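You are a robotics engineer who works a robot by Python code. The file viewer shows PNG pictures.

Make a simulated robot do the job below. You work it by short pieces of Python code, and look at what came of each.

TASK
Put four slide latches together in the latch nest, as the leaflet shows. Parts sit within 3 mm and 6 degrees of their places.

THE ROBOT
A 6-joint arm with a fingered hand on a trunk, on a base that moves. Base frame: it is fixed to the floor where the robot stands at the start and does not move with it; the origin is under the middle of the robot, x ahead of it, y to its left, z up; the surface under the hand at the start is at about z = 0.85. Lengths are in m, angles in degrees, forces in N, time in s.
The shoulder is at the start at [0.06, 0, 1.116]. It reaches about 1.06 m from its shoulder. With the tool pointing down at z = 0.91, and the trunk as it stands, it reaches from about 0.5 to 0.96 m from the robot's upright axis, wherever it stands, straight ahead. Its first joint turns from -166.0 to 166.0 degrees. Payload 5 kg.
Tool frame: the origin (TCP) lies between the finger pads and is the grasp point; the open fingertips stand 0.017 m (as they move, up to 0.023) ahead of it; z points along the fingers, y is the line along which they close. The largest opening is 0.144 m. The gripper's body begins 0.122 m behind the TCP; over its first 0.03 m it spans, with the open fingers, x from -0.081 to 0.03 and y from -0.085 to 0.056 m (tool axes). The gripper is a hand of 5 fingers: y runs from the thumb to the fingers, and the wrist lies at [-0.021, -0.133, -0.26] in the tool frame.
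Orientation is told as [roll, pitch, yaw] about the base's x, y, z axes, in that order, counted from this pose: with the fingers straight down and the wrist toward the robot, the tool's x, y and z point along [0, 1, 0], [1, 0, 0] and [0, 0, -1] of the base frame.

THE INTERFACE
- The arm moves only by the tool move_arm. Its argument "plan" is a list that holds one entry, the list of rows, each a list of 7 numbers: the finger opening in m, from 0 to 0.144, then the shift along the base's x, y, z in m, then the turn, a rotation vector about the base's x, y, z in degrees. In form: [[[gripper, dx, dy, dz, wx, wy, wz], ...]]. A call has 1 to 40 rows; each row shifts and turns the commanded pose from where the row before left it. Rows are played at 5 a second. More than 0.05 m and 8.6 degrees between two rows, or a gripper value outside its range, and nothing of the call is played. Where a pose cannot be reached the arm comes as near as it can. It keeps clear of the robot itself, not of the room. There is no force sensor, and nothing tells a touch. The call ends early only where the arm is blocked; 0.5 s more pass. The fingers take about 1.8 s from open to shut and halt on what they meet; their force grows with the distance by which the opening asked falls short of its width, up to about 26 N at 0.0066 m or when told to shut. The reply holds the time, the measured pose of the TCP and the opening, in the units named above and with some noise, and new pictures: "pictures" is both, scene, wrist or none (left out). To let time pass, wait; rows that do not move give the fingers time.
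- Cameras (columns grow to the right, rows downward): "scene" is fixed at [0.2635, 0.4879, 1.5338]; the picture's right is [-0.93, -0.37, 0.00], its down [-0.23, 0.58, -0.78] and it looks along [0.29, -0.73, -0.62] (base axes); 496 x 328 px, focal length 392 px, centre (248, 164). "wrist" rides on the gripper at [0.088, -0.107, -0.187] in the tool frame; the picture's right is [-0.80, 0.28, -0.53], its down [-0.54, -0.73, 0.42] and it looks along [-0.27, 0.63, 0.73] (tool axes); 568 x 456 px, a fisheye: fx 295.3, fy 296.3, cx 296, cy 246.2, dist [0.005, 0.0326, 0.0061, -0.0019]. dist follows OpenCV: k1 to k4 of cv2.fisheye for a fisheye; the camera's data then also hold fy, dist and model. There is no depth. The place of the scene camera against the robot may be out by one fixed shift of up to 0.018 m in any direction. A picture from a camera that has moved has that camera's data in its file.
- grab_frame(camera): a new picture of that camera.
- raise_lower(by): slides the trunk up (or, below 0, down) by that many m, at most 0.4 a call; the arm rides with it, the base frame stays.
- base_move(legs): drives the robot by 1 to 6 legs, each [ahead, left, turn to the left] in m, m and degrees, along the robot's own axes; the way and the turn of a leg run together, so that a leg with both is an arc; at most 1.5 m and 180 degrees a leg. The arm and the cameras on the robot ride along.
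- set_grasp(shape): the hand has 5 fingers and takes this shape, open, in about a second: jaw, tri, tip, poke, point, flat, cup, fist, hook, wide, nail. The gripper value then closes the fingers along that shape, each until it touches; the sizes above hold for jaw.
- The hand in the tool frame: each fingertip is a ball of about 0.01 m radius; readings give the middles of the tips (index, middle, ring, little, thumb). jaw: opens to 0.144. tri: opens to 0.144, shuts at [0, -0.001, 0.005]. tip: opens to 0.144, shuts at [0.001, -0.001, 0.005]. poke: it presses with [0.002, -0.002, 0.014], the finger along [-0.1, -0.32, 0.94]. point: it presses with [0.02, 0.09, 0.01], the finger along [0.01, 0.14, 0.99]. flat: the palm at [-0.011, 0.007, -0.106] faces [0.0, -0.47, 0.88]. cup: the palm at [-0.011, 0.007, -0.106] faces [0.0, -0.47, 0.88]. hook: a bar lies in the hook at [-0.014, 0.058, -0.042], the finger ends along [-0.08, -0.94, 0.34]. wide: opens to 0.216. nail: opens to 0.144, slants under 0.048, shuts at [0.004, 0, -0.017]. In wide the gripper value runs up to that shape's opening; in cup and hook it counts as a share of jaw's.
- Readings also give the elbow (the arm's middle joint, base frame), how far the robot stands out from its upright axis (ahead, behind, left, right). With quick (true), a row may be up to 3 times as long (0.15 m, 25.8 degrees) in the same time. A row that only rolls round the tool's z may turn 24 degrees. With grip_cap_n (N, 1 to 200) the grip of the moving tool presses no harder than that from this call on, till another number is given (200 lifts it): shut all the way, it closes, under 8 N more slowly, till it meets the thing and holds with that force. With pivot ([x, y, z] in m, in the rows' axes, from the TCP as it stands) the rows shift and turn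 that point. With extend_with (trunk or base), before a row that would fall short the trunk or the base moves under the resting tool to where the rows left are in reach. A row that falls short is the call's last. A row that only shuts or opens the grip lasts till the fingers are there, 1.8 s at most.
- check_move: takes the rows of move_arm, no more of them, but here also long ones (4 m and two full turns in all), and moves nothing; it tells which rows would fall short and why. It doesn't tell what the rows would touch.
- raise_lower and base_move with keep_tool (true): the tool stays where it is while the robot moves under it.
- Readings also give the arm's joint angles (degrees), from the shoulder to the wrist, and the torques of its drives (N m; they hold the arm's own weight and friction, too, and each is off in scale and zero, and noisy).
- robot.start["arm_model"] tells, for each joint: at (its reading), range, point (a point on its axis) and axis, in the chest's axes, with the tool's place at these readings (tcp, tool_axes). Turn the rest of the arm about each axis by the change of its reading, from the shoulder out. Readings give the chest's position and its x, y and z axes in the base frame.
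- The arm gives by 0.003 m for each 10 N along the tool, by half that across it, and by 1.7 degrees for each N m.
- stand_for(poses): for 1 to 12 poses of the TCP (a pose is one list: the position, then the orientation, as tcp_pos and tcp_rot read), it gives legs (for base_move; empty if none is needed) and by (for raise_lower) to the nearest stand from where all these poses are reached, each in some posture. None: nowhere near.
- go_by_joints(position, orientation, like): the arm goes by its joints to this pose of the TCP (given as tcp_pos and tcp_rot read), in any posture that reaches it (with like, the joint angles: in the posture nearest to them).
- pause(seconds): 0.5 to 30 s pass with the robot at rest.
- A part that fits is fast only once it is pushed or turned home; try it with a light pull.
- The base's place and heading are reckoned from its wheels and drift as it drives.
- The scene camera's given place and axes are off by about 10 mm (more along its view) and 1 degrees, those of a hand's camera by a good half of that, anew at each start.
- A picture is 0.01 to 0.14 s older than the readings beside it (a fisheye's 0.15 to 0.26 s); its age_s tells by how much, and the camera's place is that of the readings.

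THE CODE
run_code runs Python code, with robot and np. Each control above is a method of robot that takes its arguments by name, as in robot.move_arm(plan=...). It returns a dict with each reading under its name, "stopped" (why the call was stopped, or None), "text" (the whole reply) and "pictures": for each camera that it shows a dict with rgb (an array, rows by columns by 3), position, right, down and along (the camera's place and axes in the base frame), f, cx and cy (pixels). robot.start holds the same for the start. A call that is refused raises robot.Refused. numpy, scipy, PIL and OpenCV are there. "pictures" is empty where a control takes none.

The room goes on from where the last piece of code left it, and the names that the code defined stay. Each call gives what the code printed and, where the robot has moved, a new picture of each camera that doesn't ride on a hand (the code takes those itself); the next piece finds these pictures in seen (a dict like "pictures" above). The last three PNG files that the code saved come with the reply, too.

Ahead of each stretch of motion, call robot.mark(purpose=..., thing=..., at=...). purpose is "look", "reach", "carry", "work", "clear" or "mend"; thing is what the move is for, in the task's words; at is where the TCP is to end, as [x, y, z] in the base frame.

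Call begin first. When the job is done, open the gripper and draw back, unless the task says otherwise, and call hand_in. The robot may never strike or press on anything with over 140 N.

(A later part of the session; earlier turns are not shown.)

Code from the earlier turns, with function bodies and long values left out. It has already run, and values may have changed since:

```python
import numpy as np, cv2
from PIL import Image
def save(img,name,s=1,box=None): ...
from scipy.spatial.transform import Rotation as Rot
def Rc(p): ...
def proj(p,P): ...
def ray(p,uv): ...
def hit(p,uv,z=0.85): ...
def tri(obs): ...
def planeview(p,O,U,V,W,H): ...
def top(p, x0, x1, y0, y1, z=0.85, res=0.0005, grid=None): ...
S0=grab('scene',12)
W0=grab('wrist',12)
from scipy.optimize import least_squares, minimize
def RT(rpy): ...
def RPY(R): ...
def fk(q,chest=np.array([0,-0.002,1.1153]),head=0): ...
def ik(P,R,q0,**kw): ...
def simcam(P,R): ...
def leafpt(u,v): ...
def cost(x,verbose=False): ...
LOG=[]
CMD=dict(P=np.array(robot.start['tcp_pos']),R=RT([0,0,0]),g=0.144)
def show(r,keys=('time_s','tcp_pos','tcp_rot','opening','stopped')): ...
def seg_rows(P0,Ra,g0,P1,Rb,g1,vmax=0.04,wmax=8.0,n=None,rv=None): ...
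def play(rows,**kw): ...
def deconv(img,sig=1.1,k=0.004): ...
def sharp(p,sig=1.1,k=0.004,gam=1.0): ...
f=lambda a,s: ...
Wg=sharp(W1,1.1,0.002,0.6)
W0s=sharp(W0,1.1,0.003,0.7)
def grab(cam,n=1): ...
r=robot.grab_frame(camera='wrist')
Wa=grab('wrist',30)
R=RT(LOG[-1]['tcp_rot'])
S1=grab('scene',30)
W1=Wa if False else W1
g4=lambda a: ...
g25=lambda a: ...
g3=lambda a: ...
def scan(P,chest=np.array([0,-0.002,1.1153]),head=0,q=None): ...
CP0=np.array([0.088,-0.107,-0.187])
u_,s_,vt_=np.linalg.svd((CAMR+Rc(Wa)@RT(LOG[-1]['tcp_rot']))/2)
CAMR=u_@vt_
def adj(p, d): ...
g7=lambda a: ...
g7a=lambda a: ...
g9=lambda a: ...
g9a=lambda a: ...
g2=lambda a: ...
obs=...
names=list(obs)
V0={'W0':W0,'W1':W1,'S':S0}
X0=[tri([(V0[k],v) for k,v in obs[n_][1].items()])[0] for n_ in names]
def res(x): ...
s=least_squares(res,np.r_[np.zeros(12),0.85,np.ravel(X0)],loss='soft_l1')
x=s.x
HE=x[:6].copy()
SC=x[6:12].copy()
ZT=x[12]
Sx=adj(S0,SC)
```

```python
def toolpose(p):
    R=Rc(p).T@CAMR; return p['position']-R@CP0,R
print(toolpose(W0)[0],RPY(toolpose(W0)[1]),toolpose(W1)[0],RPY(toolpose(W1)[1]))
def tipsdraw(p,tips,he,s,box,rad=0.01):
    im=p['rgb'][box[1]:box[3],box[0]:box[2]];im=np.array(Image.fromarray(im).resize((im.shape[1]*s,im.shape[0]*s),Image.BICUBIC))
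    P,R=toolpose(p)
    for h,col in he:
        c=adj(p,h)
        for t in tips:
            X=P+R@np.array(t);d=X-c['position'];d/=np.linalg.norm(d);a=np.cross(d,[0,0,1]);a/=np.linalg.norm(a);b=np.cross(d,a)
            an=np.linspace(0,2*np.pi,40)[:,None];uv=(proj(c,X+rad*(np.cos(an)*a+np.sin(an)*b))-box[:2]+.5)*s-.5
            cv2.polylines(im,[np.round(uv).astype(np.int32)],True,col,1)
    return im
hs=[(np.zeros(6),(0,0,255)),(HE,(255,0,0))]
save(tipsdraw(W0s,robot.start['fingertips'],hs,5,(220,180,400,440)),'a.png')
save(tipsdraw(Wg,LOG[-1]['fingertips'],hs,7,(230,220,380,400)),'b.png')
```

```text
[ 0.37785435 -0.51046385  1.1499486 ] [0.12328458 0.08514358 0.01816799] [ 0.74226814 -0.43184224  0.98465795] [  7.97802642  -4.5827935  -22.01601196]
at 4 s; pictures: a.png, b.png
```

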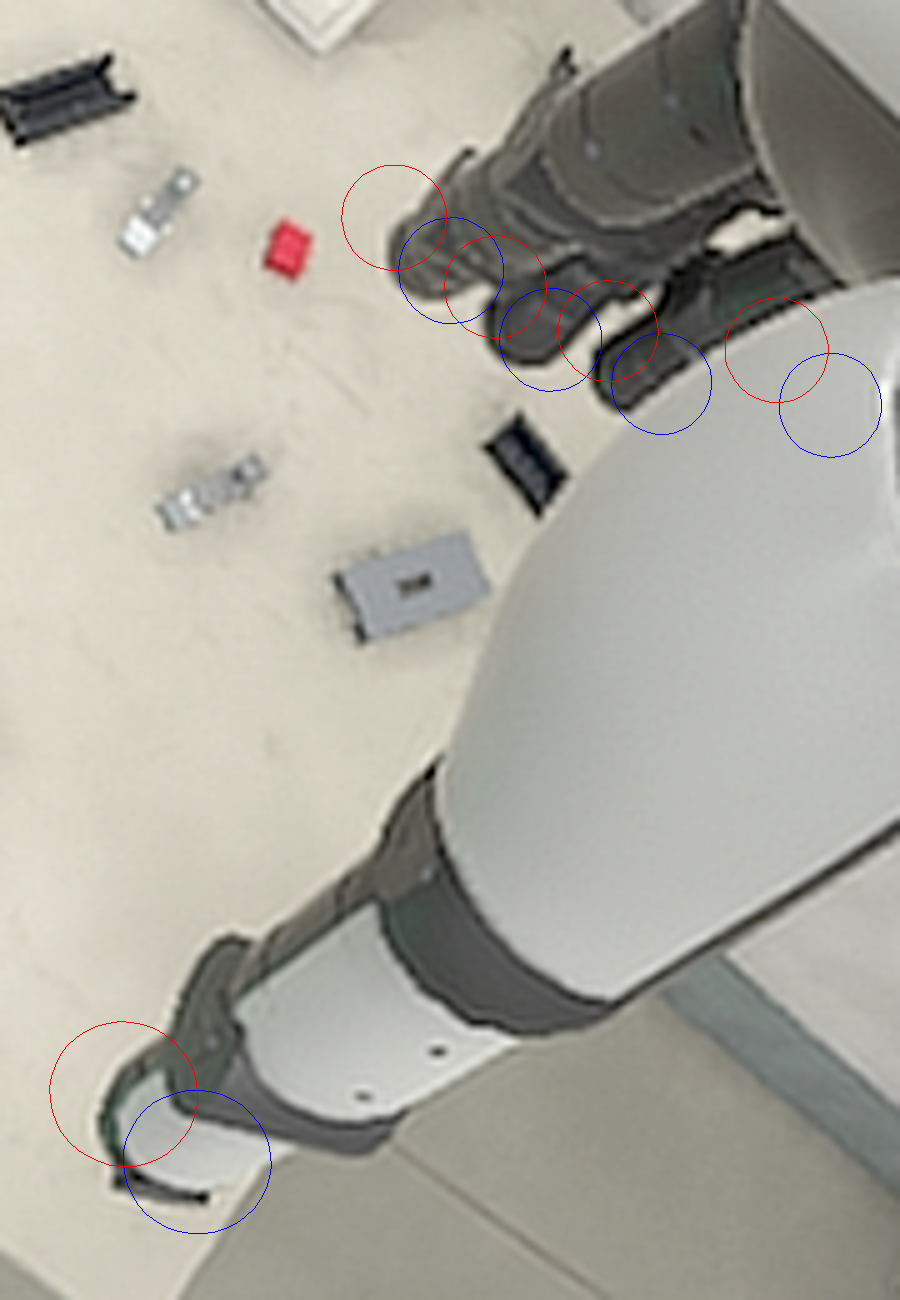

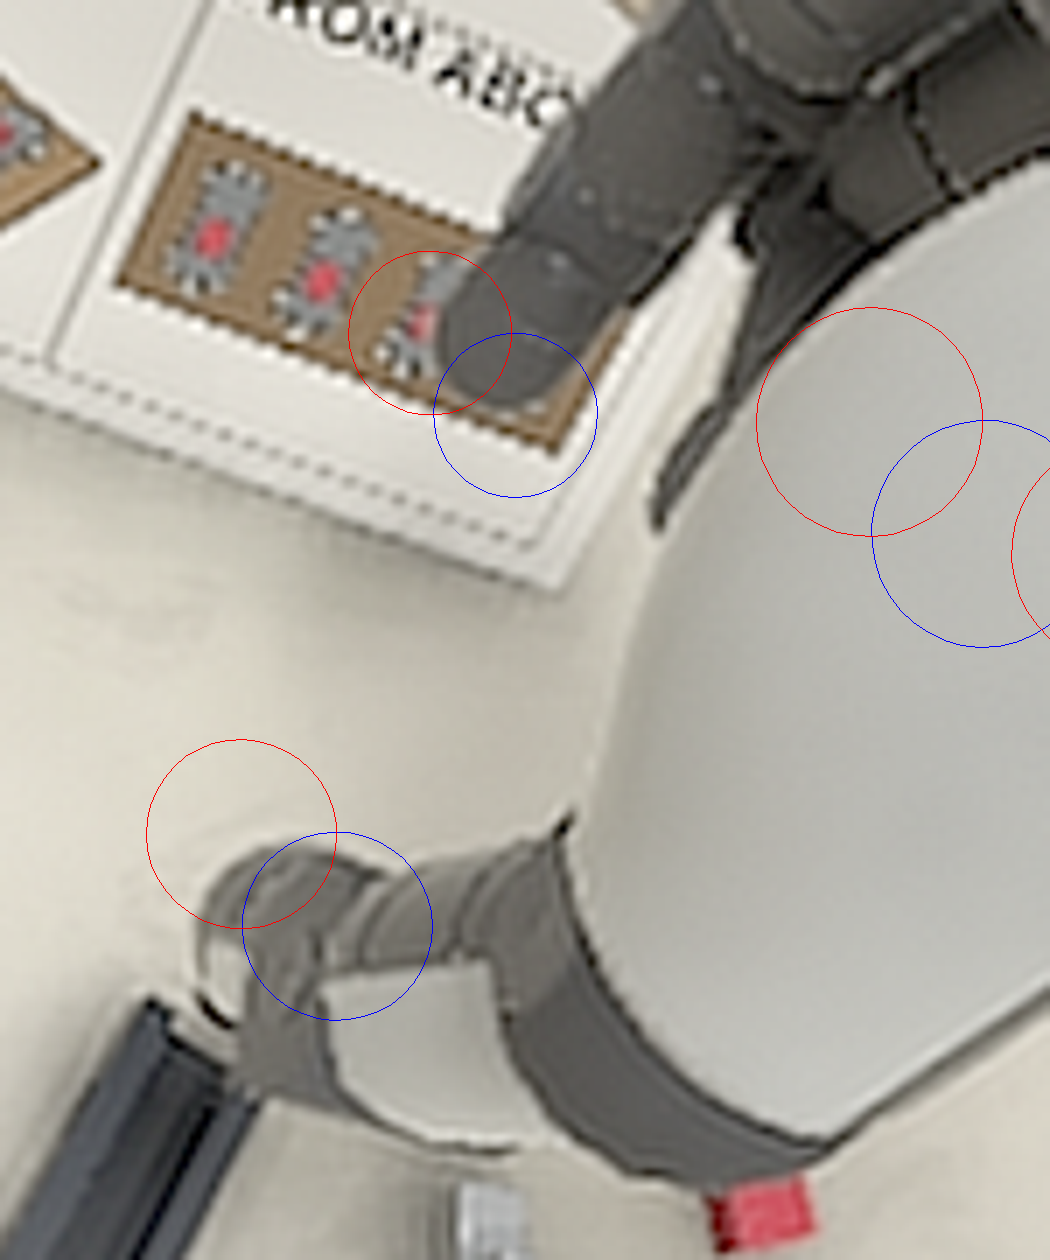

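```python
for i in range(4):
    r=robot.pause(seconds=0.5);p=robot.grab_frame(camera='wrist')['pictures']['wrist']
    P,R=toolpose(p);print(r['time_s'],r['tcp_pos'],r['tcp_rot'],np.round(P,4),np.round(RPY(R),2),r['joint angles'],r['chest position'],r['opening'],r['fingertips'][0],r['fingertips'][4],r['joint torques'])
```

```text
4.3 [0.7423, -0.4295, 0.9831] [8.0, -4.8, -22.1] [ 0.7427 -0.4305  0.983 ] [  7.98  -4.92 -21.99] [39.5, 43.7, 0.0, 68.3, 24.0, 38.6, -48.0] [0.001, -0.001, 1.1163] 0.0592 [0.0001, 0.0403, 0.0061] [-0.0003, -0.0409, 0.0034] [-1.15, -39.37, -0.35, -20.47, 1.37, -0.69, -0.54]
4.8 [0.7423, -0.4296, 0.983] [8.0, -4.8, -22.1] [ 0.7427 -0.4307  0.9829] [  7.95  -4.93 -21.98] [39.5, 43.7, 0.0, 68.3, 24.1, 38.6, -48.0] [0.001, -0.0011, 1.1163] 0.0594 [0.0001, 0.0403, 0.0061] [0.0003, -0.0417, 0.0038] [-1.45, -38.3, -0.9, -20.78, 1.32, -0.6, -0.45]
5.3 [0.7423, -0.4297, 0.983] [8.0, -4.8, -22.1] [ 0.7426 -0.4307  0.9829] [  7.95  -4.93 -21.98] [39.5, 43.7, 0.0, 68.3, 24.1, 38.6, -48.0] [0.001, -0.0011, 1.1163] 0.0594 [0.0001, 0.0403, 0.0061] [0.0003, -0.0417, 0.0038] [-1.36, -38.91, -0.77, -21.79, 1.34, -0.64, -0.53]
5.8 [0.7423, -0.4297, 0.983] [8.0, -4.8, -22.1] [ 0.7426 -0.4307  0.9829] [  7.95  -4.93 -21.98] [39.5, 43.7, 0.0, 68.3, 24.1, 38.6, -48.0] [0.001, -0.0011, 1.1163] 0.0594 [0.0001, 0.0403, 0.0061] [0.0003, -0.0417, 0.0038] [-1.81, -38.62, -0.47, -20.98, 1.22, -0.7, -0.51]
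at 6 s; pictures: scene
```

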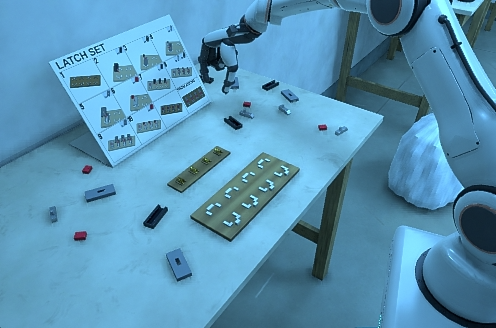

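```python
LAST=r
W1o=W1;W1=grab('wrist',30);Wg=sharp(W1,1.1,0.002,0.6)
# carry the picked points over to the settled picture
ga=cv2.cvtColor(W1o['rgb'],cv2.COLOR_RGB2GRAY);gb=cv2.cvtColor(W1['rgb'],cv2.COLOR_RGB2GRAY)
for n_ in names:
    if 'W1' in obs[n_][1]:
        a=np.array([obs[n_][1]['W1']],np.float32);b,st,er=cv2.calcOpticalFlowPyrLK(ga,gb,a,None,winSize=(15,15));print(n_,b-a);obs[n_][1]['W1']=b[0].astype(float)
s=least_squares(res,np.r_[np.zeros(12),0.85,np.ravel(X0)],loss='soft_l1');x=s.x
print(np.round(x[:3]*1000,1),np.round(np.degrees(x[3:6]),2),np.round(x[6:9]*1000,1),np.round(np.degrees(x[9:12]),2),x[12],np.sqrt(np.mean(s.fun**2)))
for n_,P in zip(names,x[13:].reshape(-1,3)):print(n_,np.round(P,4))
HE=x[:6].copy();SC=x[6:12].copy();ZT=x[12]
hs=[(np.zeros(6),(0,0,255)),(HE,(255,0,0))]
save(tipsdraw(Wg,LAST['fingertips'],hs,7,(230,220,380,400)),'b.png')
```

```text
rNR [[-0.3747635  4.339325 ]]
rFR [[-0.80558777  4.0612183 ]]
lBL [[-3.0968685  3.6136932]]
lBR [[-1.4154358  2.3666687]]
lTR [[-2.5357666  1.4165726]]
h1 [[-0.28373718  3.2168274 ]]
[ 3.8  3.  -1.1] [ 0.36  0.   -0.32] [-19.5  12.9  -5.9] [ 0.82 -0.34  0.29] 0.8456657437032205 0.7091196424792126
nFL [ 0.6273 -0.0308  0.8553]
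nNL [ 5.122e-01 -7.000e-04  8.553e-01]
nNR [ 0.4374 -0.2912  0.8554]
nFR [ 0.551  -0.3193  0.8564]
rFL [ 0.7365 -0.1107  0.8507]
rNL [ 0.6881 -0.0983  0.8517]
rNR [ 0.6385 -0.2913  0.8521]
rFR [ 0.6853 -0.3033  0.852 ]
lBL [ 0.9064 -0.1166  0.8483]
lBR [ 0.8091 -0.5245  0.851 ]
lTR [ 0.9548 -0.5581  1.1104]
lTL [ 1.0546 -0.1537  1.1074]
k4 [ 0.9624 -0.0811  0.8504]
k3 [0.8269 0.1093 0.8503]
k2 [ 0.426  -0.5106  0.8513]
k1 [ 0.6909 -0.5504  0.8513]
tc [ 0.2598 -0.6589  0.8439]
h1 [ 0.6684 -0.4031  0.8596]
at 6 s; pictures: b.png
```

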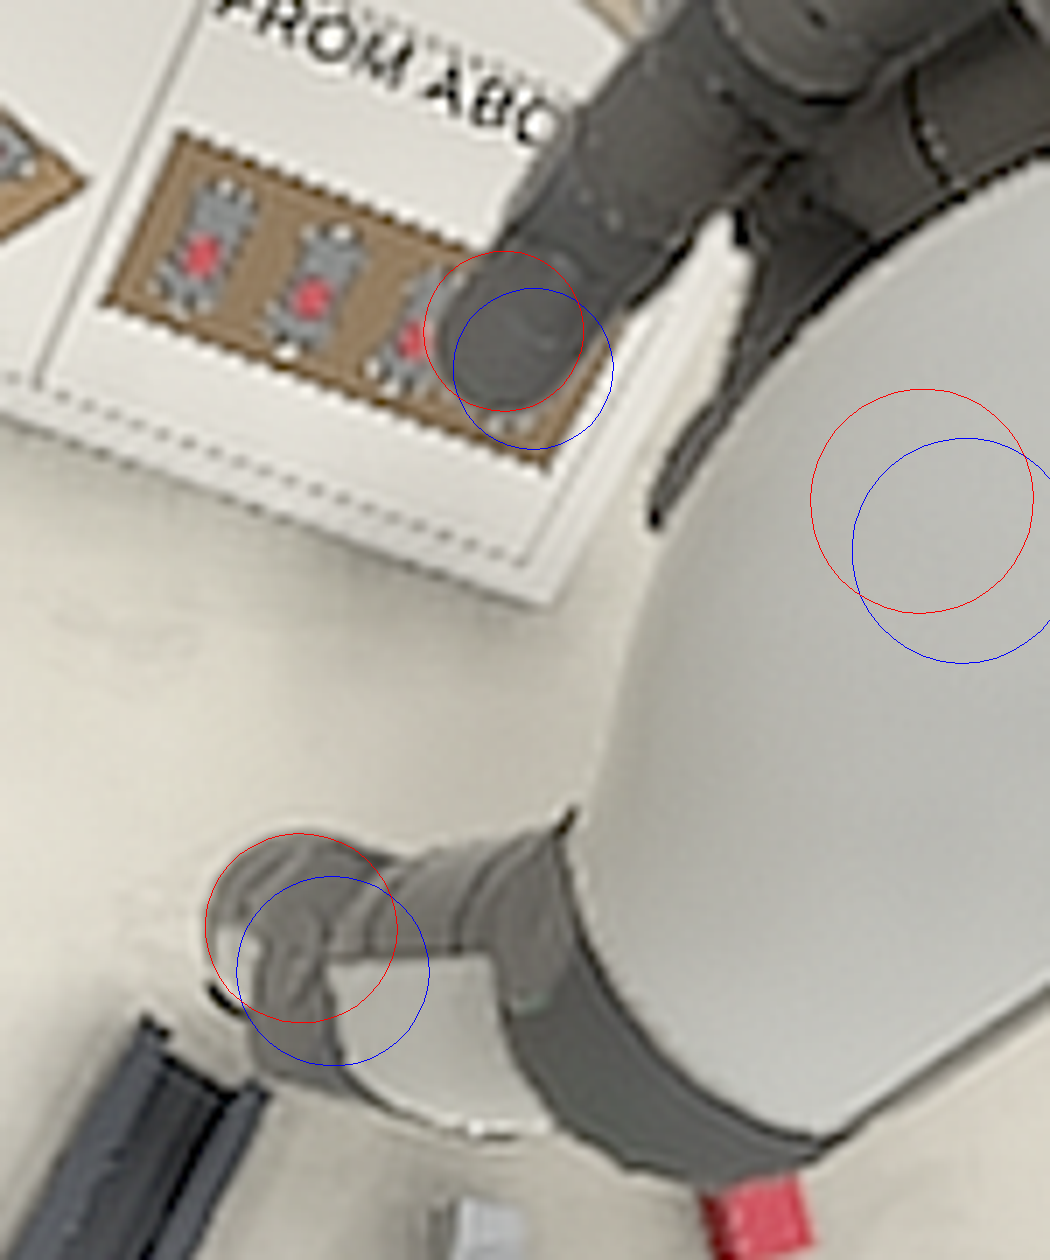

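```python
Sx=adj(S0,SC);W0a=adj(W0,HE)
print('leg foot',hit(Sx,g3((965,840)),0),hit(Sx,g3((938,828)),0),'W0 feet',hit(W0a,g2((45,470)),0),hit(W0a,g2((325,785)),0))
print('table edge',hit(Sx,g3((612,982)),ZT),hit(Sx,g3((1149,351)),ZT),hit(W0a,g2((0,385)),ZT))
for z in(0.8,0.85,0.9):print('trunk',z,hit(Sx,g3((1200,680)),z),hit(Sx,g3((1150,975)),z))
for z in(0.1,0.2,0.3):print('base rim',z,[np.round(hit(W0a,g2(a),z)[:2],2) for a in[(10,590),(100,680),(132,780),(90,905)]])
PARTS=dict(H1=(0.690,-0.430,-33),H2=(0.702,0,-90),H3=(0.66,-0.705,-112),H4=(0.895,-0.66,-10),C1=(0.587,0.098,-38),C2=(0.871,-0.019,-133),C3=(0.575,-0.658,135),C4=(0.787,-0.672,116),
 B1=(0.669,-0.492,173),B2=(0.562,-0.56,148),B3=(0.369,-0.509,-118),B4=(0.927,0.082,-40),K1=(0.691,-0.55,5),K2=(0.426,-0.511,30),K3=(0.827,0.109,28),K4=(0.962,-0.081,-50),
 N1=(0.559,-0.061,165.6),N4=(0.507,-0.264,165.6),S1=(0.705,-0.128,165.6),S4=(0.668,-0.273,165.6))
wrap=lambda a:(a+180)%360-180
def table(b):
    sh=np.array([b[0]+0.06*np.cos(np.radians(b[2])),b[1]+0.06*np.sin(np.radians(b[2]))])
    for k,(x,y,d) in PARTS.items():
        o=[]
        for sg in(90,-90):
            ps=np.radians(d+sg);w=np.array([x,y])-0.133*np.array([np.cos(ps),np.sin(ps)])-0.021*np.array([-np.sin(ps),np.cos(ps)])-sh
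            o+=['yaw %5.0f r %.2f rel %5.0f'%(wrap(d+sg),np.linalg.norm(w),wrap(d+sg-np.degrees(np.arctan2(w[1],w[0]))))]
        print(k,'A',o[0],'| B',o[1])
for q4 in(2,12,30,130,140,147):
    q=[0,45,0,q4,0,40,0];_,_,pts=fk(q);print(q4,np.linalg.norm(pts[5]-pts[1]))
table((0.12,-0.17,-14))
```

```text
leg foot [ 0.33613136 -0.58396269  0.        ] [ 0.37918672 -0.58956086  0.        ] W0 feet [0.56397921 0.31828165 0.        ] [ 0.32487762 -0.59225137  0.        ]
table edge [0.47918928 0.19710556 0.84566574] [ 0.25996292 -0.65180538  0.84566574] [ 0.41109405 -0.05796915  0.84566574]
trunk 0.8 [ 0.16121023 -0.23326227  0.8       ] [0.16954122 0.04297753 0.8       ]
trunk 0.85 [ 0.16916875 -0.18239234  0.85      ] [0.17692708 0.07485922 0.85      ]
trunk 0.9 [ 0.17712727 -0.13152241  0.9       ] [0.18431294 0.10674091 0.9       ]
base rim 0.1 [array([0.31, 0.15]), array([ 0.27, -0.1 ]), array([ 0.15, -0.25]), array([-0.09, -0.29])]
base rim 0.2 [array([0.3, 0.1]), array([ 0.27, -0.13]), array([ 0.16, -0.27]), array([-0.06, -0.3 ])]
base rim 0.3 [array([0.3 , 0.06]), array([ 0.27, -0.16]), array([ 0.17, -0.28]), array([-0.03, -0.31])]
2 0.7652601241925349
12 0.7680271576255435
30 0.758371603692018
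130 0.3971287268130027
140 0.3390334485252539
147 0.297015259610057
H1 A yaw    57 r 0.59 rel    96 | B yaw  -123 r 0.58 rel  -111
H2 A yaw     0 r 0.42 rel   -23 | B yaw  -180 r 0.69 rel   163
H3 A yaw   -22 r 0.60 rel    32 | B yaw   158 r 0.82 rel  -160
H4 A yaw    80 r 0.94 rel   120 | B yaw  -100 r 0.80 rel   -75
C1 A yaw    52 r 0.38 rel    26 | B yaw  -128 r 0.62 rel  -168
C2 A yaw   -43 r 0.63 rel   -66 | B yaw   137 r 0.81 rel   131
C3 A yaw  -135 r 0.60 rel   -98 | B yaw    45 r 0.66 rel   106
C4 A yaw  -154 r 0.83 rel  -124 | B yaw    26 r 0.75 rel    75
B1 A yaw   -97 r 0.52 rel   -77 | B yaw    83 r 0.66 rel   125
B2 A yaw  -122 r 0.50 rel   -92 | B yaw    58 r 0.60 rel   114
B3 A yaw   -28 r 0.29 rel    49 | B yaw   152 r 0.49 rel  -159
B4 A yaw    50 r 0.70 rel    37 | B yaw  -130 r 0.90 rel  -155
K1 A yaw    95 r 0.74 rel   137 | B yaw   -85 r 0.53 rel   -59
K2 A yaw   120 r 0.54 rel   172 | B yaw   -60 r 0.28 rel    -6
K3 A yaw   118 r 0.75 rel   104 | B yaw   -62 r 0.70 rel   -97
K4 A yaw    40 r 0.70 rel    40 | B yaw  -140 r 0.90 rel  -153
N1 A yaw  -104 r 0.47 rel  -138 | B yaw    76 r 0.37 rel    77
N4 A yaw  -104 r 0.35 rel  -113 | B yaw    76 r 0.38 rel   110
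S1 A yaw  -104 r 0.57 rel  -124 | B yaw    76 r 0.52 rel    84
S4 A yaw  -104 r 0.50 rel  -110 | B yaw    76 r 0.53 rel   101
at 6 s; pictures: none, as the robot has not moved
```

```python
CUR=dict(ypr=np.array([8.,-5,-22]),q=LAST['joint angles'],chest=np.array(LAST['chest position']),head=0.0)
def mkpath(wps,settle=2,smooth=True):
    # wps: (P, rpy (yaw unwrapped), opening or None, metres per row)
    X=[np.r_[CMD['P'],CUR['ypr']]];G=[];g=CMD['g']
    for P,rpy,gg,v in wps:
        a=X[-1];b=np.r_[P,rpy];g=g if gg is None else gg
        n=max(1,int(np.ceil(max(np.linalg.norm(b[:3]-a[:3])/v,np.linalg.norm(b[3:]-a[3:])/8.2)-1e-6)))
        for i in range(n): X.append(a+(b-a)*(i+1)/n);G.append(g)
    X=np.array(X)
    if smooth:
        Y=np.r_[X[:1],X[:1],X,X[-1:],X[-1:]];X=(Y[:-2]+2*Y[1:-1]+Y[2:])/4;G=[G[0]]+G+[G[-1]]
    X=np.r_[X,np.repeat(X[-1:],settle,0)];G=G+[G[-1]]*settle
    rows=[];Rp=CMD['R']
    for i in range(1,len(X)):
        R=RT(X[i,3:]);rows.append([float(G[i-1]),*map(float,X[i,:3]-X[i-1,:3]),*map(float,Rot.from_matrix(R@Rp.T).as_rotvec(degrees=True))]);Rp=R
    return rows,X
def simq(X):
    q=np.array(CUR['q']);Q=[];E=[]
    for x in X:
        q,e=ik(x[:3],RT(x[3:]),q,chest=CUR['chest'],head=CUR['head']);Q.append(q);E.append(e)
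    Q=np.array(Q);return Q,max(E)
def go(wps,settle=2,smooth=True,dry=False,check=True,**kw):
    global LAST
    rows,X=mkpath(wps,settle,smooth)
    if check or dry:
        Q,e=simq(X);dq=np.abs(np.diff(Q,axis=0)).max(0)
        if dry or e>0.001 or dq.max()>24 or Q[:,5].min()<6:
            print('rows',len(rows),'err',round(e,4),'max step',np.round(dq),'min',np.round(Q.min(0)),'max',np.round(Q.max(0)))
            if dry: return
            raise RuntimeError('path not clean')
    r=play(rows,**kw);LAST=r;CUR['ypr']=X[-1,3:].copy();CUR['q']=r['joint angles'];CUR['chest']=np.array(r['chest position']);CUR['head']=r['robot x, y, heading'][2]
    print('t',r['time_s'],'cmd',np.round(CMD['P'],4),'tcp',r['tcp_pos'],r['tcp_rot'],'open',r['opening'],'tips',r['fingertips'][0],r['fingertips'][4],r['stopped'])
    return r
VIEWS={'W0':W0,'W1':W1}
def look(name,n=16):
    p=grab('wrist',n);p['read']={k:v for k,v in LAST.items() if k not in('pictures',)};p['cmd']=(CMD['P'].copy(),CUR['ypr'].copy());VIEWS[name]=p
    P,R=toolpose(p);print(name,'tool by camera',np.round(P,4),np.round(RPY(R),2));return p
robot.mark(purpose='reach',thing='housing',at=[0.702,0.0,0.863])
go([((0.702,-0.04,0.94),(0,0,0),0.052,0.045),((0.702,0.0,0.915),(0,0,0),None,0.025)],settle=3)
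p=look('h2a');save(sharp(p,1.1,0.003,0.7)['rgb'],'a.png',2.5)
```

```text
t 9.9 cmd [0.702 0.    0.915] tcp [0.7012, 0.0021, 0.9158] [-0.1, 0.1, 0.0] open 0.0525 tips [-0.0005, 0.0361, 0.0057] [0.0, -0.0369, 0.0038] None
h2a tool by camera [7.012e-01 4.000e-04 9.166e-01] [-0.13 -0.04  0.04]
at 10 s; pictures: scene, a.png
```

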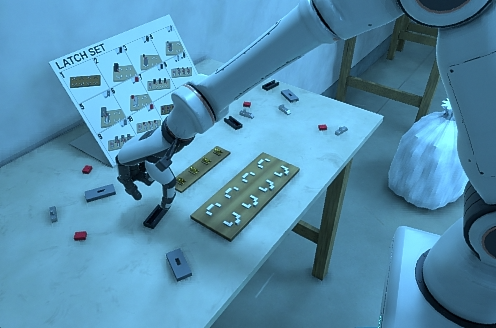

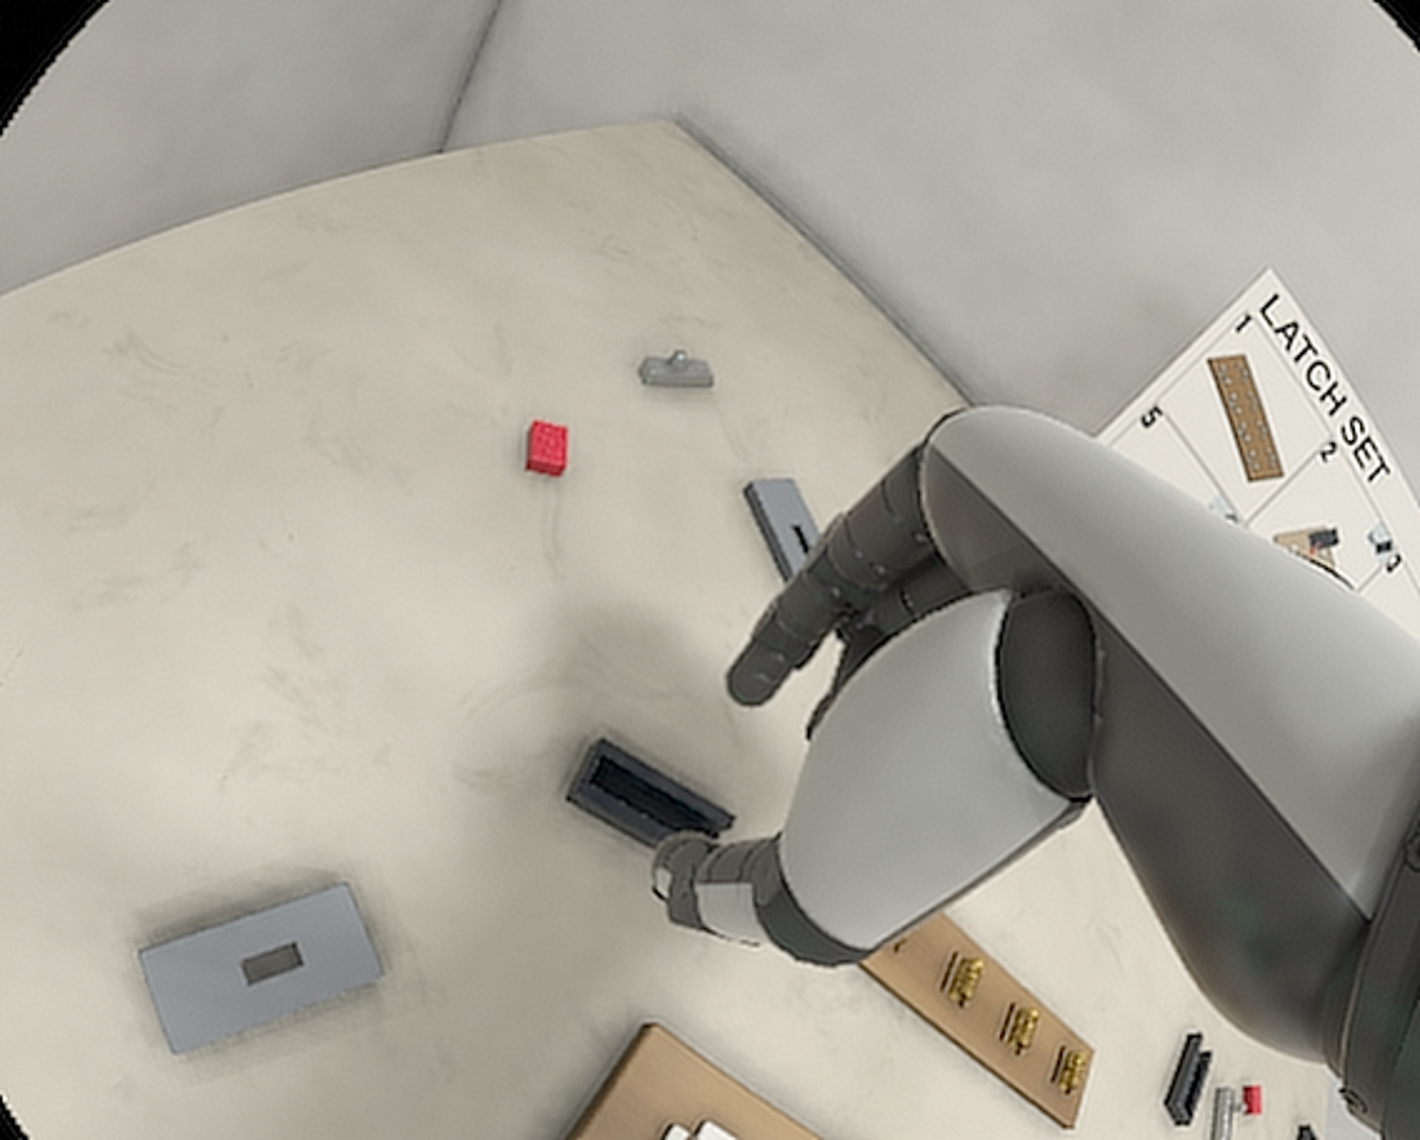

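```python
def zoom(p,box,s,gam=0.6,sig=1.1,k=0.003,grid=10):
    im=sharp(p,sig,k,gam)['rgb'] if sig else (255*(p['avg']/255.)**gam).astype(np.uint8)
    im=im[box[1]:box[3],box[0]:box[2]];im=np.array(Image.fromarray(im).resize((im.shape[1]*s,im.shape[0]*s),Image.BICUBIC))
    if grid:
        for x in range(-(-box[0]//grid)*grid,box[2],grid):
            u=int((x-box[0]+.5)*s);cv2.line(im,(u,0),(u,8),(255,0,0),1);cv2.putText(im,str(x),(u-12,20),0,.4,(255,0,0),1)
        for y in range(-(-box[1]//grid)*grid,box[3],grid):
            v=int((y-box[1]+.5)*s);cv2.line(im,(0,v),(8,v),(255,0,0),1);cv2.putText(im,str(y),(10,v+4),0,.4,(255,0,0),1)
    return im
p=look('h2a',40)
save(zoom(p,(215,285,305,355),14,0.45),'a.png')
save(zoom(p,(45,340,165,435),10,1),'b.png')
save(zoom(p,(195,125,345,245),9,0.9),'c.png')
```

```text
h2a tool by camera [7.012e-01 4.000e-04 9.166e-01] [-0.13 -0.04  0.04]
at 10 s; pictures: a.png, b.png, c.png
```

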